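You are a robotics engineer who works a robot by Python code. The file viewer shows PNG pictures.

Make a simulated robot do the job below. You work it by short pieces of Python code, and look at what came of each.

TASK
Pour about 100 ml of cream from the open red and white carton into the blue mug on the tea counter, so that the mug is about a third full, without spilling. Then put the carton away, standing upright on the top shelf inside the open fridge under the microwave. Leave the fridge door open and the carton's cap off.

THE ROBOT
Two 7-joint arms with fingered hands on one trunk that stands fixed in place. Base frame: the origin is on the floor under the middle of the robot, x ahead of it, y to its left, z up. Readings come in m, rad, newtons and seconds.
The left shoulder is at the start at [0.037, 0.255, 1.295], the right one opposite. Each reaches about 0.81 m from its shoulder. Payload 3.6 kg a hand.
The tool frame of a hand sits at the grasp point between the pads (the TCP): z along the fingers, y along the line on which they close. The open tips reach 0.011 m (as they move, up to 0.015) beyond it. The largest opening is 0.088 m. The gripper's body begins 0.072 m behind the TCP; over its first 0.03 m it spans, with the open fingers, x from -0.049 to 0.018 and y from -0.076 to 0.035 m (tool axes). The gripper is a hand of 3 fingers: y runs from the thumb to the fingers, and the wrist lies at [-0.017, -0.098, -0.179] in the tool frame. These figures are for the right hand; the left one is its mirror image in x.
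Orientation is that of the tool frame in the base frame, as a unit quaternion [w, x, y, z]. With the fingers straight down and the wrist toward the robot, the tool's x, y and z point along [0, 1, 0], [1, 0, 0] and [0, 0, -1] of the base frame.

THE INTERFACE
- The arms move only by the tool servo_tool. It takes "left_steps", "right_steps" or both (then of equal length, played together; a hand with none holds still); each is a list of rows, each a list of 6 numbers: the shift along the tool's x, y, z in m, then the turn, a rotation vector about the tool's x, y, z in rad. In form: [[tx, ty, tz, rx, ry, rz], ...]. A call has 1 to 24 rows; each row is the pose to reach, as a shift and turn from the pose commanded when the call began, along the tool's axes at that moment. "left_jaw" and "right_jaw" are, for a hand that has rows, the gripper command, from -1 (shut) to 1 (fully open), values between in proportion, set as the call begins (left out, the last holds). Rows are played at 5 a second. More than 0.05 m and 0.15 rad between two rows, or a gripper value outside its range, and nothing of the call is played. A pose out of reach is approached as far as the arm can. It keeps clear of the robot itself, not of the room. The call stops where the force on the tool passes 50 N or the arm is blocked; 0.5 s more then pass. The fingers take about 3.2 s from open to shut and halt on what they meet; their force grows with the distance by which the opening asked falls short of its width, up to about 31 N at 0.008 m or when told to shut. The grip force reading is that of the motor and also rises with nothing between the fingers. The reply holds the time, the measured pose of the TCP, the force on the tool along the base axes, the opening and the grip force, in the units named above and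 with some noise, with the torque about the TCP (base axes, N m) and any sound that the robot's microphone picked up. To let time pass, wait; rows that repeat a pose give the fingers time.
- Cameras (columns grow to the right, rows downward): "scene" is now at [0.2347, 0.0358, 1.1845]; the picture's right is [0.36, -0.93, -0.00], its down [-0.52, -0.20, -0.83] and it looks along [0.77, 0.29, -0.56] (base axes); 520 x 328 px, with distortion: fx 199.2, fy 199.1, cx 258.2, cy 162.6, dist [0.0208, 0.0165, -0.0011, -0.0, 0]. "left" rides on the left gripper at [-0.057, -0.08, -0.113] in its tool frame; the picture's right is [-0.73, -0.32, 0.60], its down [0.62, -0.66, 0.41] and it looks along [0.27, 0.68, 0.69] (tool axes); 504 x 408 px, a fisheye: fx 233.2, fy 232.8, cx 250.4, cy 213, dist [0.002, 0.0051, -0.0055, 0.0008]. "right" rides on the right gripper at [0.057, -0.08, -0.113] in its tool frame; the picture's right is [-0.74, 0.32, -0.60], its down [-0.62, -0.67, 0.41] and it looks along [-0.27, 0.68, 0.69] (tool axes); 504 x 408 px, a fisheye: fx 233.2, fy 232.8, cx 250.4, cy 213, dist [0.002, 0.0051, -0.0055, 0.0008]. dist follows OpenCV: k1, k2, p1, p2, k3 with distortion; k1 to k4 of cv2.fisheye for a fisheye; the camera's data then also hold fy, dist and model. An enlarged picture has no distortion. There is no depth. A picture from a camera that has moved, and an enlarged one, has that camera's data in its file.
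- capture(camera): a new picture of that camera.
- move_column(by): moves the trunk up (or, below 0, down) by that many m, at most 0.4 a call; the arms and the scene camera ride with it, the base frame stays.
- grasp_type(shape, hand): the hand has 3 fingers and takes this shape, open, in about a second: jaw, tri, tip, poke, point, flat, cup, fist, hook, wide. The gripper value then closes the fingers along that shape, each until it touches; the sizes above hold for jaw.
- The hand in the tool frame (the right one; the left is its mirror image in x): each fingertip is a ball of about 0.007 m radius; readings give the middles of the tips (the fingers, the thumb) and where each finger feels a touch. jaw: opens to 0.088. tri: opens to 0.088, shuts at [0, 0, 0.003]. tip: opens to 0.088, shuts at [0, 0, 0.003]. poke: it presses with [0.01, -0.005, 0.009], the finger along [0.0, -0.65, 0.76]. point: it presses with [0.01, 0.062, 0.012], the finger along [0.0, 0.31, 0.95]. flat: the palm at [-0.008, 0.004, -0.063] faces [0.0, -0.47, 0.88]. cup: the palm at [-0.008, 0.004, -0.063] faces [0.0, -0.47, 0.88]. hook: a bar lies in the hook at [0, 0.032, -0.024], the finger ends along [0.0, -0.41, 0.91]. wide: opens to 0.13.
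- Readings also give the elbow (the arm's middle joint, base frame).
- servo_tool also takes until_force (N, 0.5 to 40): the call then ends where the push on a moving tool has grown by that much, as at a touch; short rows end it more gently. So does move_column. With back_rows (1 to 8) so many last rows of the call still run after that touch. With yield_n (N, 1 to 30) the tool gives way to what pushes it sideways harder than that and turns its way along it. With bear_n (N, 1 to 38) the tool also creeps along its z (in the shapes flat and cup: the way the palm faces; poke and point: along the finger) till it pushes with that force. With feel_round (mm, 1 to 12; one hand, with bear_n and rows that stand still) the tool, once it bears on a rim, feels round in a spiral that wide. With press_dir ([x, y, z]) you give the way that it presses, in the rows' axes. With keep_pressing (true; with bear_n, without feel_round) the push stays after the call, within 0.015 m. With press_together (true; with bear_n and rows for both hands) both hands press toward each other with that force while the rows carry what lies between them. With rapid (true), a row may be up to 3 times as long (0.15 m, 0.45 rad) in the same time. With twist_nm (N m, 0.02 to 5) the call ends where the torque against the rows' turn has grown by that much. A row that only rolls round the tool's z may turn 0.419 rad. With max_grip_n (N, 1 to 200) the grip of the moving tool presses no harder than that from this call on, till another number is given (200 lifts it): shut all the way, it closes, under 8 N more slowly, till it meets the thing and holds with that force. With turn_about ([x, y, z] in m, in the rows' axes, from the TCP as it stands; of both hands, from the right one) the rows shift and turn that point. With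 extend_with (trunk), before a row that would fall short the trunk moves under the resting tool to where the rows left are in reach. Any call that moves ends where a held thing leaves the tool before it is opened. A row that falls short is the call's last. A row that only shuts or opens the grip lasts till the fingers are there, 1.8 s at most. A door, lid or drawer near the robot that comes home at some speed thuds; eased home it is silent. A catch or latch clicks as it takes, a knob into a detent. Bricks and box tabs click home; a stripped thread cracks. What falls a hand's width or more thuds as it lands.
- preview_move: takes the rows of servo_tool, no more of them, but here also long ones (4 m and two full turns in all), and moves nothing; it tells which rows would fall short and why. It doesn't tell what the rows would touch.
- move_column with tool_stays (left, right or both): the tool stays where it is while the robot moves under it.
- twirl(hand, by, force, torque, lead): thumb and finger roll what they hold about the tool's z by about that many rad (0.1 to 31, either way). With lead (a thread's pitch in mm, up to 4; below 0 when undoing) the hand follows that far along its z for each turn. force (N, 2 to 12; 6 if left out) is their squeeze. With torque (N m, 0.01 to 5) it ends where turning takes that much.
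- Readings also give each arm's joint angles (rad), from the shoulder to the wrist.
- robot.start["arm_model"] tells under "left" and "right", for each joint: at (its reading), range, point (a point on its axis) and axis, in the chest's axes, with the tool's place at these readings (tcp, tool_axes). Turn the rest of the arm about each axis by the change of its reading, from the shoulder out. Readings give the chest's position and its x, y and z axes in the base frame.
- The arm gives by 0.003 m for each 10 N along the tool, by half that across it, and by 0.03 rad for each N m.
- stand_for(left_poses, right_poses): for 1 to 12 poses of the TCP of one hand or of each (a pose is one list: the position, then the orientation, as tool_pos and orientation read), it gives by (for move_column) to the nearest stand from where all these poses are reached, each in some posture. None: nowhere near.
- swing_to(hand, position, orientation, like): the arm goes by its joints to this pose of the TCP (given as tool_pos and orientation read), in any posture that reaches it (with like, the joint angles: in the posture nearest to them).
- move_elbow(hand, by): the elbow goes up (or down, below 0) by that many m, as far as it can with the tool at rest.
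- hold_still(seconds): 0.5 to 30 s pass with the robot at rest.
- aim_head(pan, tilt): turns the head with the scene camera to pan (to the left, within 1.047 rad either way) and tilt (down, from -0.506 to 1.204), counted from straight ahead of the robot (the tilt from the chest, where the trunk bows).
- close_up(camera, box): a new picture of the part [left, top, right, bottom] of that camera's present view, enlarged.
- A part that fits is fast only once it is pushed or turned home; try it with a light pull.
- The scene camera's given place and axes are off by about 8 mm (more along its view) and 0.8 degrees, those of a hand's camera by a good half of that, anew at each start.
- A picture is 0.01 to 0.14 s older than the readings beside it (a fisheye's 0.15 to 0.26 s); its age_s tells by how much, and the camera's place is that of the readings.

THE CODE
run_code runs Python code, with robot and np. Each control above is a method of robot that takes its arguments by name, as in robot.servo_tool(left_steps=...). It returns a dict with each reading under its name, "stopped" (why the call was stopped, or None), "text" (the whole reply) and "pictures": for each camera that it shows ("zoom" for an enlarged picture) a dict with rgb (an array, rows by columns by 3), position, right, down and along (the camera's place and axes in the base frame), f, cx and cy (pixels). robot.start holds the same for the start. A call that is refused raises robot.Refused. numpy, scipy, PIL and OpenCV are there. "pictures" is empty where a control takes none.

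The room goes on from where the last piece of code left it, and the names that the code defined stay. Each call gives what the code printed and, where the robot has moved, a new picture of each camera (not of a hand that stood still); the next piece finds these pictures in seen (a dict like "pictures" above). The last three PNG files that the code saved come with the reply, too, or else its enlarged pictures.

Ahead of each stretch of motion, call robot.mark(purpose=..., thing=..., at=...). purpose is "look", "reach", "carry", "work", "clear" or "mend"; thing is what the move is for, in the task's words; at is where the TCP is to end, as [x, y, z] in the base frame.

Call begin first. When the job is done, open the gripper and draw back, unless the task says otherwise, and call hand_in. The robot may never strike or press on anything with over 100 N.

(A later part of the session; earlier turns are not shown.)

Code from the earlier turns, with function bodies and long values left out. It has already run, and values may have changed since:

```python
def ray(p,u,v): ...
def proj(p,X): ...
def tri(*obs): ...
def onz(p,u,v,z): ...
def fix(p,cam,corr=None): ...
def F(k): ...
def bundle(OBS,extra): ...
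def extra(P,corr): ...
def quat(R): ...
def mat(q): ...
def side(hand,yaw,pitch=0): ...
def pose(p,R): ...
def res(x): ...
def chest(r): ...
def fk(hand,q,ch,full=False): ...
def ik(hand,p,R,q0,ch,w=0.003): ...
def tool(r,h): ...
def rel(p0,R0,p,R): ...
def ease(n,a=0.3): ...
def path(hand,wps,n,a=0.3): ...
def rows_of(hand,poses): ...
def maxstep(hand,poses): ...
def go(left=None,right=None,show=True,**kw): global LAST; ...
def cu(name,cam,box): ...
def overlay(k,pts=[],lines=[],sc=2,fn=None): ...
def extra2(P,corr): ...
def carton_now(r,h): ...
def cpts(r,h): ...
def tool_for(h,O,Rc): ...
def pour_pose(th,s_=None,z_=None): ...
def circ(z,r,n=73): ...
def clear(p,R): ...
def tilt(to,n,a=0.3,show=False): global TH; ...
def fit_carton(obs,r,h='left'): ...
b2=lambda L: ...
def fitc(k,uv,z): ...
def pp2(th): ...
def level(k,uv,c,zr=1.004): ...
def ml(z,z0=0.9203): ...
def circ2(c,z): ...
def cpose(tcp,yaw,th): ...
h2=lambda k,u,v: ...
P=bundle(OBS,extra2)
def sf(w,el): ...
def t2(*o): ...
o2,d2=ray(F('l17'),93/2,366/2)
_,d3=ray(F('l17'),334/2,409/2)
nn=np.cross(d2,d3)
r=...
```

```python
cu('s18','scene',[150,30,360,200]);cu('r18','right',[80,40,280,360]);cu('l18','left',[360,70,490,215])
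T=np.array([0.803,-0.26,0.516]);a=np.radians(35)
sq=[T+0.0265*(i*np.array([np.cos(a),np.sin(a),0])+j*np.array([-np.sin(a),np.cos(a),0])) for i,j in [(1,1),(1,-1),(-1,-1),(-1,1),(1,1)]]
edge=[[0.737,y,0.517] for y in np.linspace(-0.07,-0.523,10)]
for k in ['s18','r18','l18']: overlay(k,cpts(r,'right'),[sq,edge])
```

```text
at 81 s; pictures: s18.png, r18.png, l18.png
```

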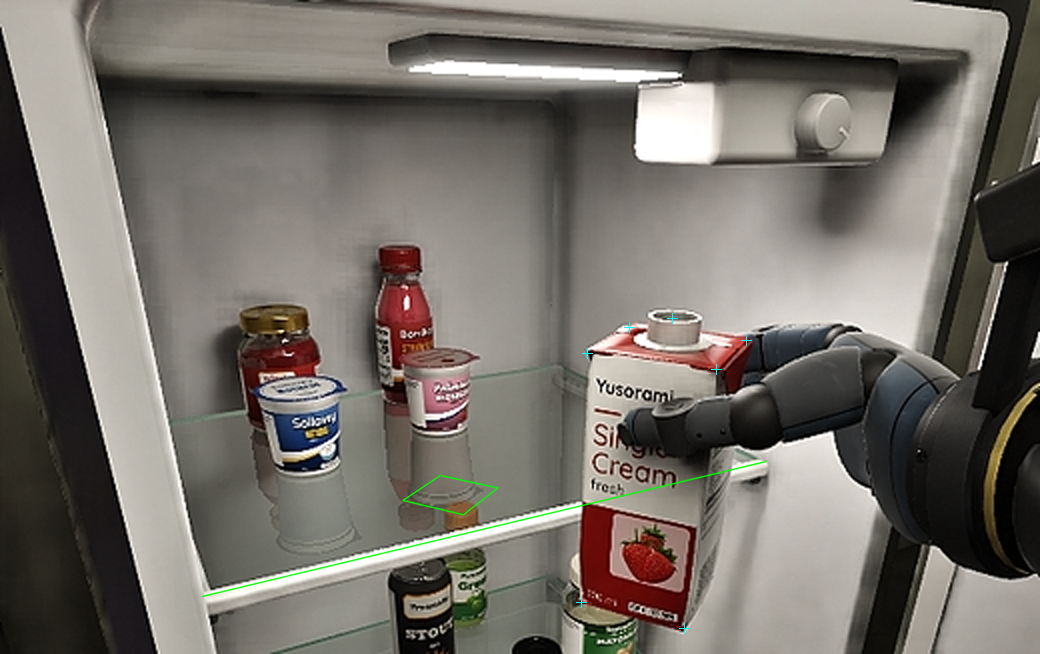

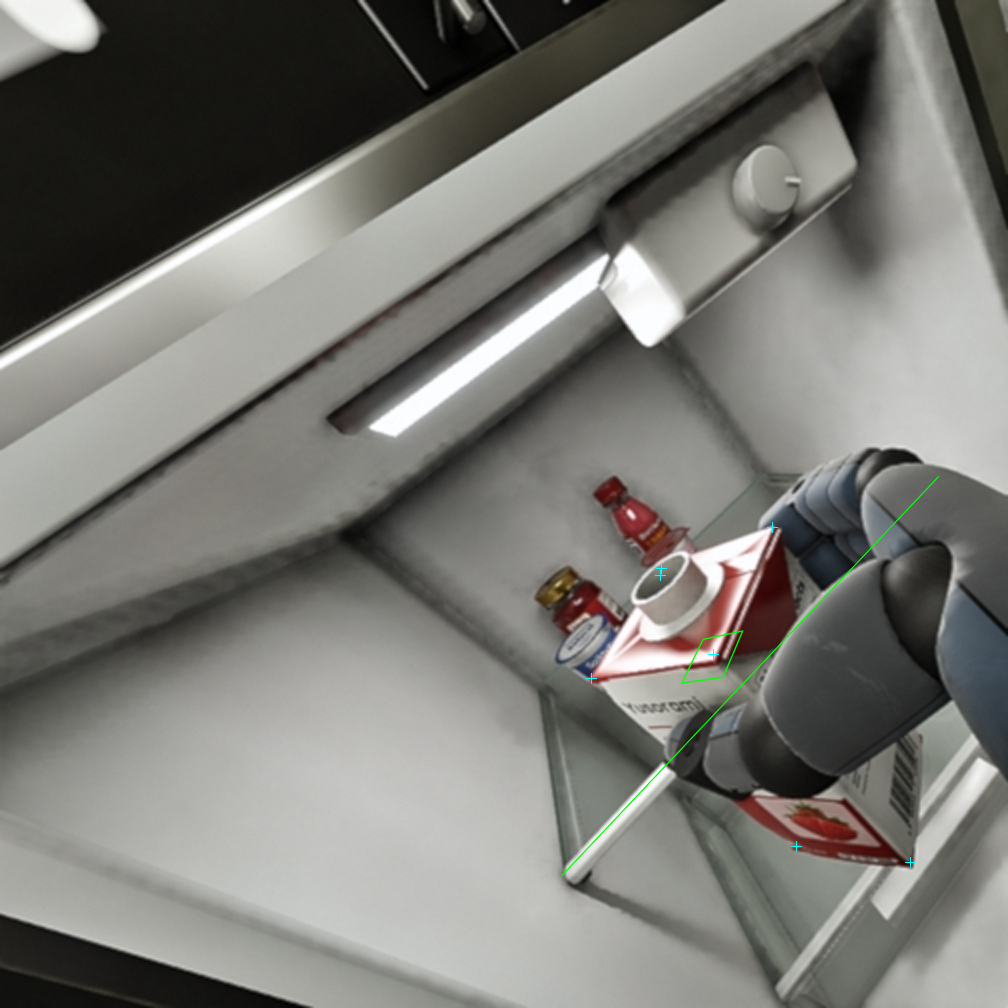

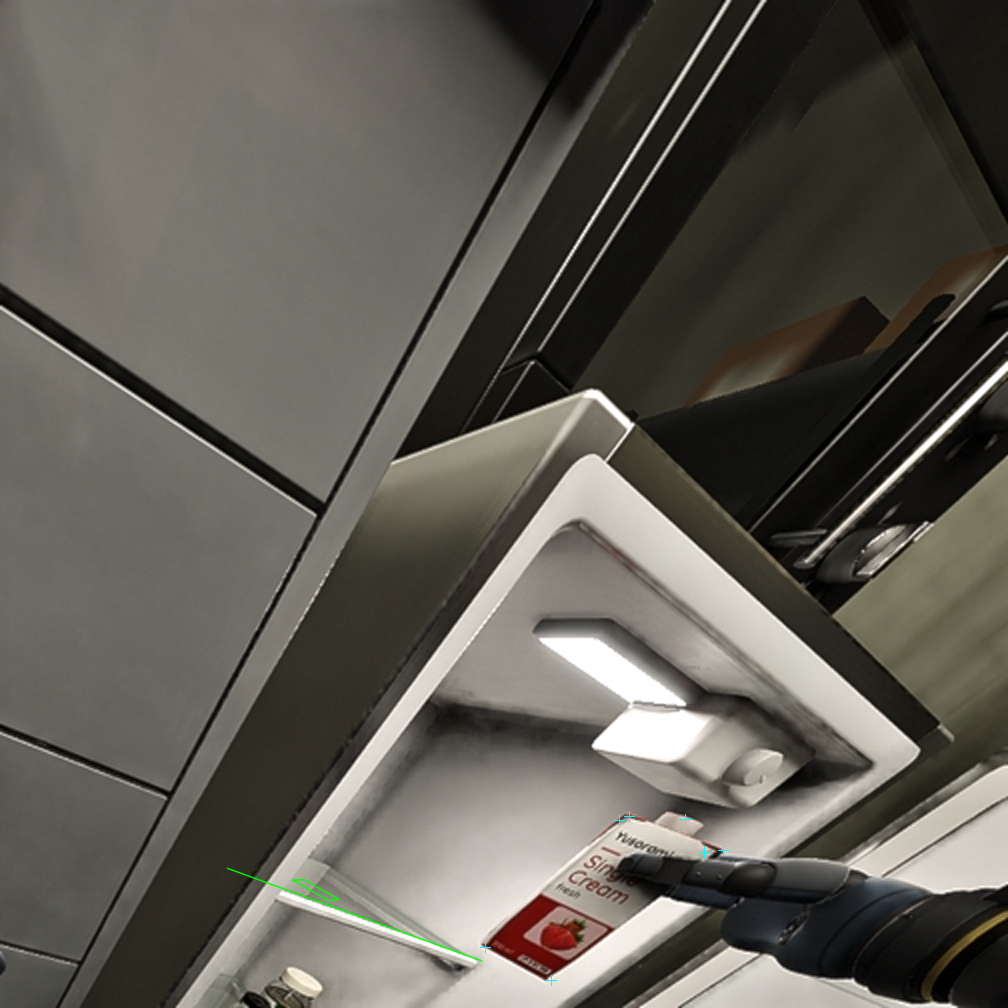

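```python
CMD={h_:tool(r,h_) for h_ in ['left','right']}
Rp=side('right',35,15)
above=np.array([0.802,-0.262,0.626])
ps=path('right',[([0.70,-0.26,0.640],Rp),(above,Rp)],14);print(maxstep('right',ps))
pv=robot.preview_move(right_steps=rows_of('right',ps+[(above-[0,0,0.03],Rp)]));print(pv['text'])
if 'every row' in pv['text']:
    robot.mark(purpose='carry',thing='the cream carton, to the top shelf of the fridge',at=[0.802,-0.262,0.609])
    r=go(right=ps,show=False);print(r['right_tool_pos'],r['right_orientation'],r['right_wrist_force'],r['stopped'])
    if not r['stopped']:
        r=go(right=[(above-[0,0,0.0025*i],Rp) for i in range(1,13)],until_force=3)
        cu('s19','scene',[185,90,320,200]);overlay('s19',cpts(r,'right'))
```

```text
(np.float64(0.025825368557744872), 0.0009705689745805705)
every row is in reach
right fingertips at the last pose, as now bent (base frame): [[0.825, -0.29, 0.604], [0.821, -0.293, 0.585], [0.785, -0.237, 0.596]]
[0.8005, -0.2633, 0.6242] [-0.182, 0.757, 0.236, 0.582] [0.0, 0.9, -0.3] None
!! right stopped in row 10 (right hand): the force on the tool changed by as much as was asked; the commanded pose now lies on the row's line, as far along as the tool got [-0.0016 -0.0015  0.0126]
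time_s: 86.2
left_tool_pos: [0.3446, 0.2398, 0.5192]
left_orientation: [0.397, 0.526, 0.687, -0.305]
left_wrist_force: [0.6, -0.1, 0.1]
left_wrist_torque: [0.02, -0.01, -0.04]
left_finger_gap: 0.0824
left_gripper_force: 0.1
left_shape: jaw
left_fingertips: [[-0.0098, 0.0527, 0.0037], [0.0099, 0.0519, 0.0038], [-0.0005, -0.0518, 0.0013]]
left_joint angles: [-0.674, 1.005, -0.101, 2.234, 0.997, 0.269, 0.682]
left_elbow: [0.0424, 0.5154, 0.7859]
right_tool_pos: [0.8004, -0.2635, 0.6086]
right_orientation: [-0.182, 0.757, 0.236, 0.582]
right_wrist_force: [0.7, 0.1, 1.1]
right_wrist_torque: [-0.05, -0.03, -0.02]
right_finger_gap: 0.0485
right_gripper_force: 15.1
right_shape: jaw
right_fingertips: [[0.0102, 0.0349, 0.0026], [-0.0098, 0.0337, 0.0031], [-0.0001, -0.0296, 0.002]]
right_touch: [[0.0093, 0.0295, 0.0038], [-0.0099, 0.03, 0.0034], [-0.0007, -0.0256, 0.0022]]
right_joint angles: [0.771, 0.182, -0.12, 1.478, -0.148, -0.45, 1.777]
right_elbow: [0.308, -0.3081, 0.6071]
right joints allow a turn about the tool's z of: [2.967, -1.92]
trunk travel left (down, up): [-0.038, 0.72]
chest position: [0.1672, 0.0009, 0.8948]
chest axes: [[0.9041, -0.0002, -0.4272], [0.0, 1.0, -0.0005], [0.4272, 0.0005, 0.9041]]
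head pan, tilt: [-0.497, 0.45]
stopped in row 10 (right hand): the force on the tool changed by as much as was asked; the commanded pose now lies on the row's line, as far along as the tool got
at 86 s; pictures: scene, right, s19.png
```

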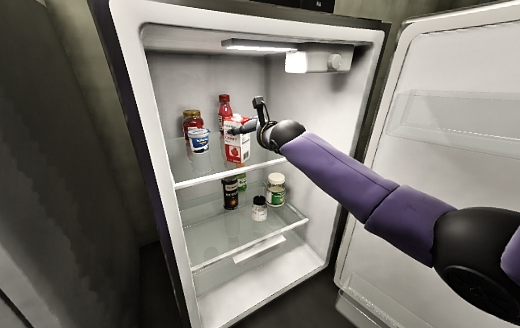

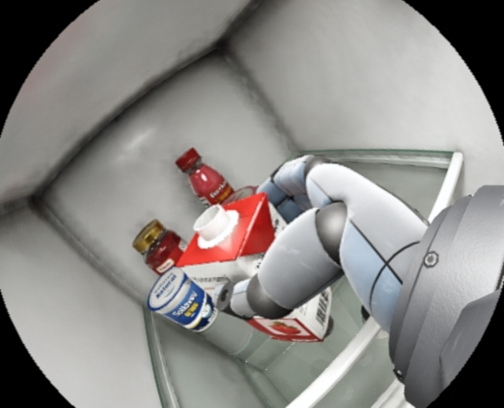

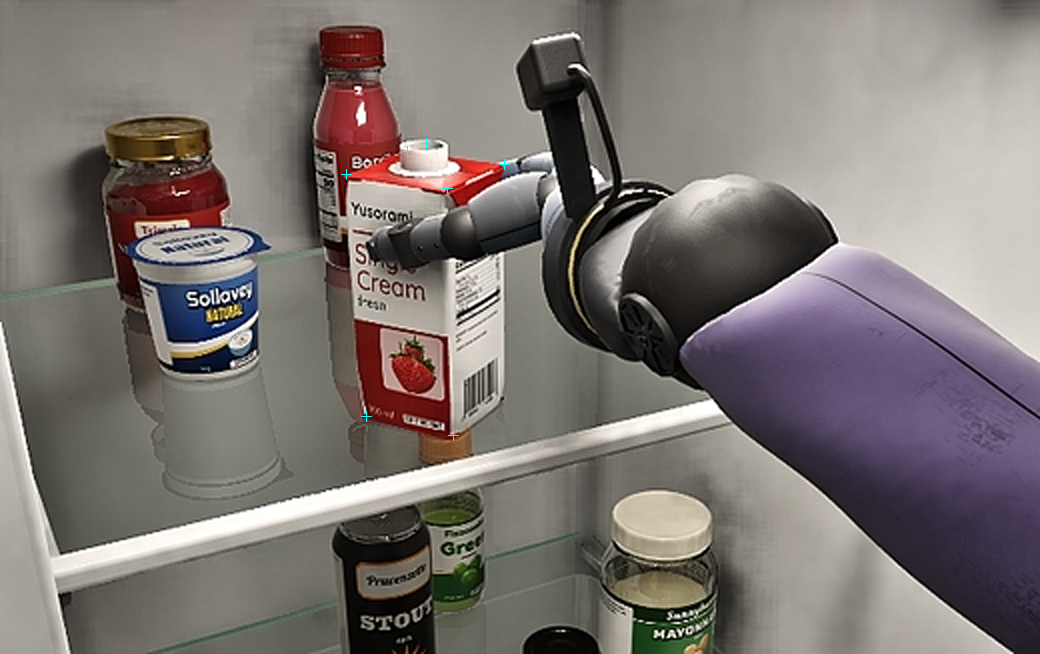

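```python
h=robot.hold_still(seconds=1);print(h['right_mean force'],h['right_tool_pos'])
if h['right_mean force'][2]>0.5:
    p0,R0=CMD['right'];zh=np.array([np.cos(a),np.sin(a),0])
    out=(np.array([0.565,-0.30,0.635]),side('right',30,15))
    robot.mark(purpose='clear',thing='the cream carton',at=out[0].tolist())
    r=go(right=[CMD['right']],right_jaw=1,show=False);print(r['right_finger_gap'],r.get('right_touch'),r['right_tool_pos'],r['stopped'])
    if r['right_finger_gap']>0.075:
        ps=path('right',[(p0-0.03*zh+[0,0,0.004],R0),(p0-0.06*zh+[0,0,0.008],R0),out],14);print(maxstep('right',ps),np.array([p for p,_ in ps]))
        pv=robot.preview_move(right_steps=rows_of('right',ps));print(pv['text'])
        if 'every row' in pv['text']: r=go(right=ps)
    cu('s20','scene',[170,85,320,200]);overlay('s20')
```

```text
[0.49, -0.15, 0.44] [0.8004, -0.2636, 0.6086]
at 87 s; pictures: scene
```

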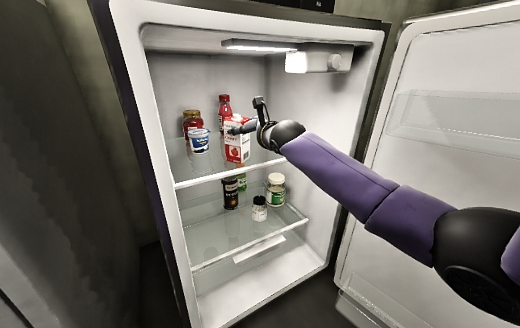

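```python
p0,R0=CMD['right']
h=go(right=[(p0-[0,0,0.001],R0)]*5,show=False);print(h['right_mean force'],h['right_tool_pos'],h['right_wrist_torque'],h['stopped'])
if h['right_mean force'][2]>1.5:
    p0,R0=CMD['right'];zh=np.array([np.cos(a),np.sin(a),0])
    out=(np.array([0.565,-0.30,0.635]),side('right',30,15))
    robot.mark(purpose='clear',thing='the cream carton',at=out[0].tolist())
    r=go(right=[CMD['right']],right_jaw=1,show=False);print(r['right_finger_gap'],r.get('right_touch'),r['right_tool_pos'],r['stopped'])
    if r['right_finger_gap']>0.075:
        ps=path('right',[(p0-0.03*zh+[0,0,0.004],R0),(p0-0.06*zh+[0,0,0.008],R0),out],14);print(maxstep('right',ps),np.array([p for p,_ in ps]))
        pv=robot.preview_move(right_steps=rows_of('right',ps));print(pv['text'])
        if 'every row' in pv['text']: r=go(right=ps)
    cu('s20','scene',[170,85,320,200]);overlay('s20')
```

```text
[0.16, -0.62, 1.35] [0.8006, -0.2628, 0.6082] [-0.02, 0.02, 0.01] None
at 88 s; pictures: scene
```

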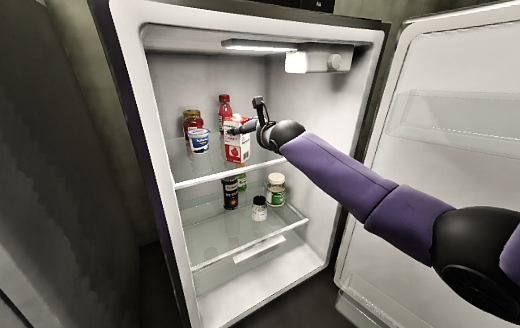

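```python
p0,R0=CMD['right'];zh=np.array([np.cos(a),np.sin(a),0])
out=(np.array([0.565,-0.30,0.635]),side('right',30,15))
robot.mark(purpose='clear',thing='the cream carton',at=out[0].tolist())
r=go(right=[CMD['right']],right_jaw=1,show=False);print(r['right_finger_gap'],r.get('right_touch'),r['right_tool_pos'],r['stopped'])
if r['right_finger_gap']>0.075:
    ps=path('right',[(p0-0.03*zh+[0,0,0.004],R0),(p0-0.06*zh+[0,0,0.008],R0),out],14);print(maxstep('right',ps),np.array([p for p,_ in ps]))
    pv=robot.preview_move(right_steps=rows_of('right',ps));print(pv['text'])
    if 'every row' in pv['text']: r=go(right=ps)
cu('s20','scene',[170,85,320,200]);overlay('s20')
```

```text
0.0814 None [0.8004, -0.2622, 0.6075] None
(np.float64(0.0268919530855326), 0.014042026004081212) [[ 0.7979 -0.2652  0.608 ]
 [ 0.7906 -0.2702  0.6092]
 [ 0.7784 -0.2788  0.6112]
 [ 0.7614 -0.2912  0.614 ]
 [ 0.7403 -0.3037  0.6172]
 [ 0.7177 -0.3117  0.6202]
 [ 0.6938 -0.3156  0.623 ]
 [ 0.6688 -0.3163  0.6257]
 [ 0.6429 -0.3143  0.6282]
 [ 0.6164 -0.3104  0.6306]
 [ 0.594  -0.3062  0.6325]
 [ 0.5779 -0.3028  0.6339]
 [ 0.5682 -0.3007  0.6347]
 [ 0.565  -0.3     0.635 ]]
every row is in reach
right fingertips at the last pose, as now bent (base frame): [[0.597, -0.343, 0.644], [0.593, -0.345, 0.624], [0.54, -0.256, 0.635]]
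time_s: 93.9
left_tool_pos: [0.3444, 0.2397, 0.5193]
left_orientation: [0.397, 0.526, 0.687, -0.305]
left_wrist_force: [-0.5, 0.0, 0.1]
left_wrist_torque: [0.0, 0.0, 0.0]
left_finger_gap: 0.0824
left_gripper_force: 0.0
left_shape: jaw
left_fingertips: [[-0.0098, 0.0527, 0.0037], [0.0099, 0.0519, 0.0038], [-0.0005, -0.0518, 0.0013]]
left_joint angles: [-0.672, 1.005, -0.101, 2.234, 0.997, 0.267, 0.682]
left_elbow: [0.0424, 0.5154, 0.7859]
right_tool_pos: [0.566, -0.3006, 0.6339]
right_orientation: [-0.156, 0.767, 0.209, 0.586]
right_wrist_force: [0.1, 0.4, 1.0]
right_wrist_torque: [-0.04, 0.05, -0.01]
right_finger_gap: 0.0814
right_gripper_force: 0.0
right_shape: jaw
right_fingertips: [[0.0101, 0.0521, 0.0038], [-0.0103, 0.0519, 0.0041], [0.0001, -0.0524, 0.0004]]
right_joint angles: [0.002, 0.227, 0.084, 2.34, -0.18, -0.59, 1.824]
right_elbow: [0.0797, -0.3275, 0.5985]
right joints allow a turn about the tool's z of: [1.92, -5.236]
trunk travel left (down, up): [-0.038, 0.72]
chest position: [0.1661, 0.0011, 0.8942]
chest axes: [[0.9045, -0.0002, -0.4265], [0.0, 1.0, -0.0004], [0.4265, 0.0004, 0.9045]]
head pan, tilt: [-0.497, 0.45]
at 94 s; pictures: scene, right, s20.png
```

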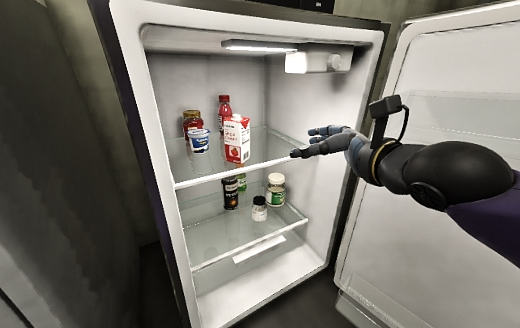

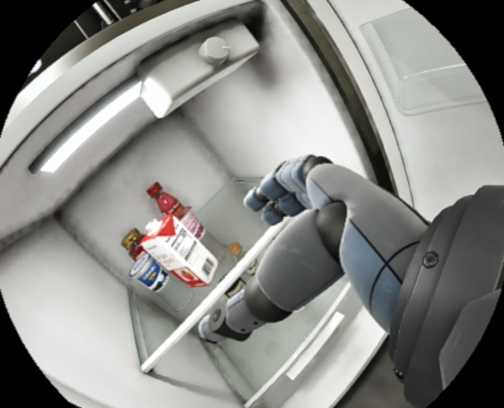

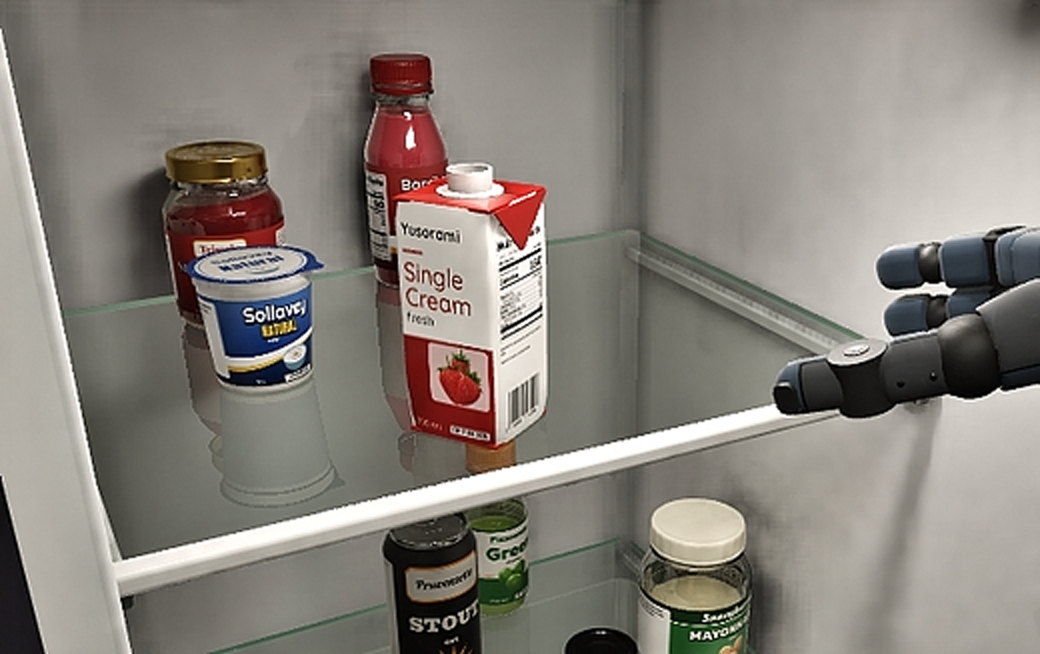

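Request:
hand_in()

```text
Handed in.
```

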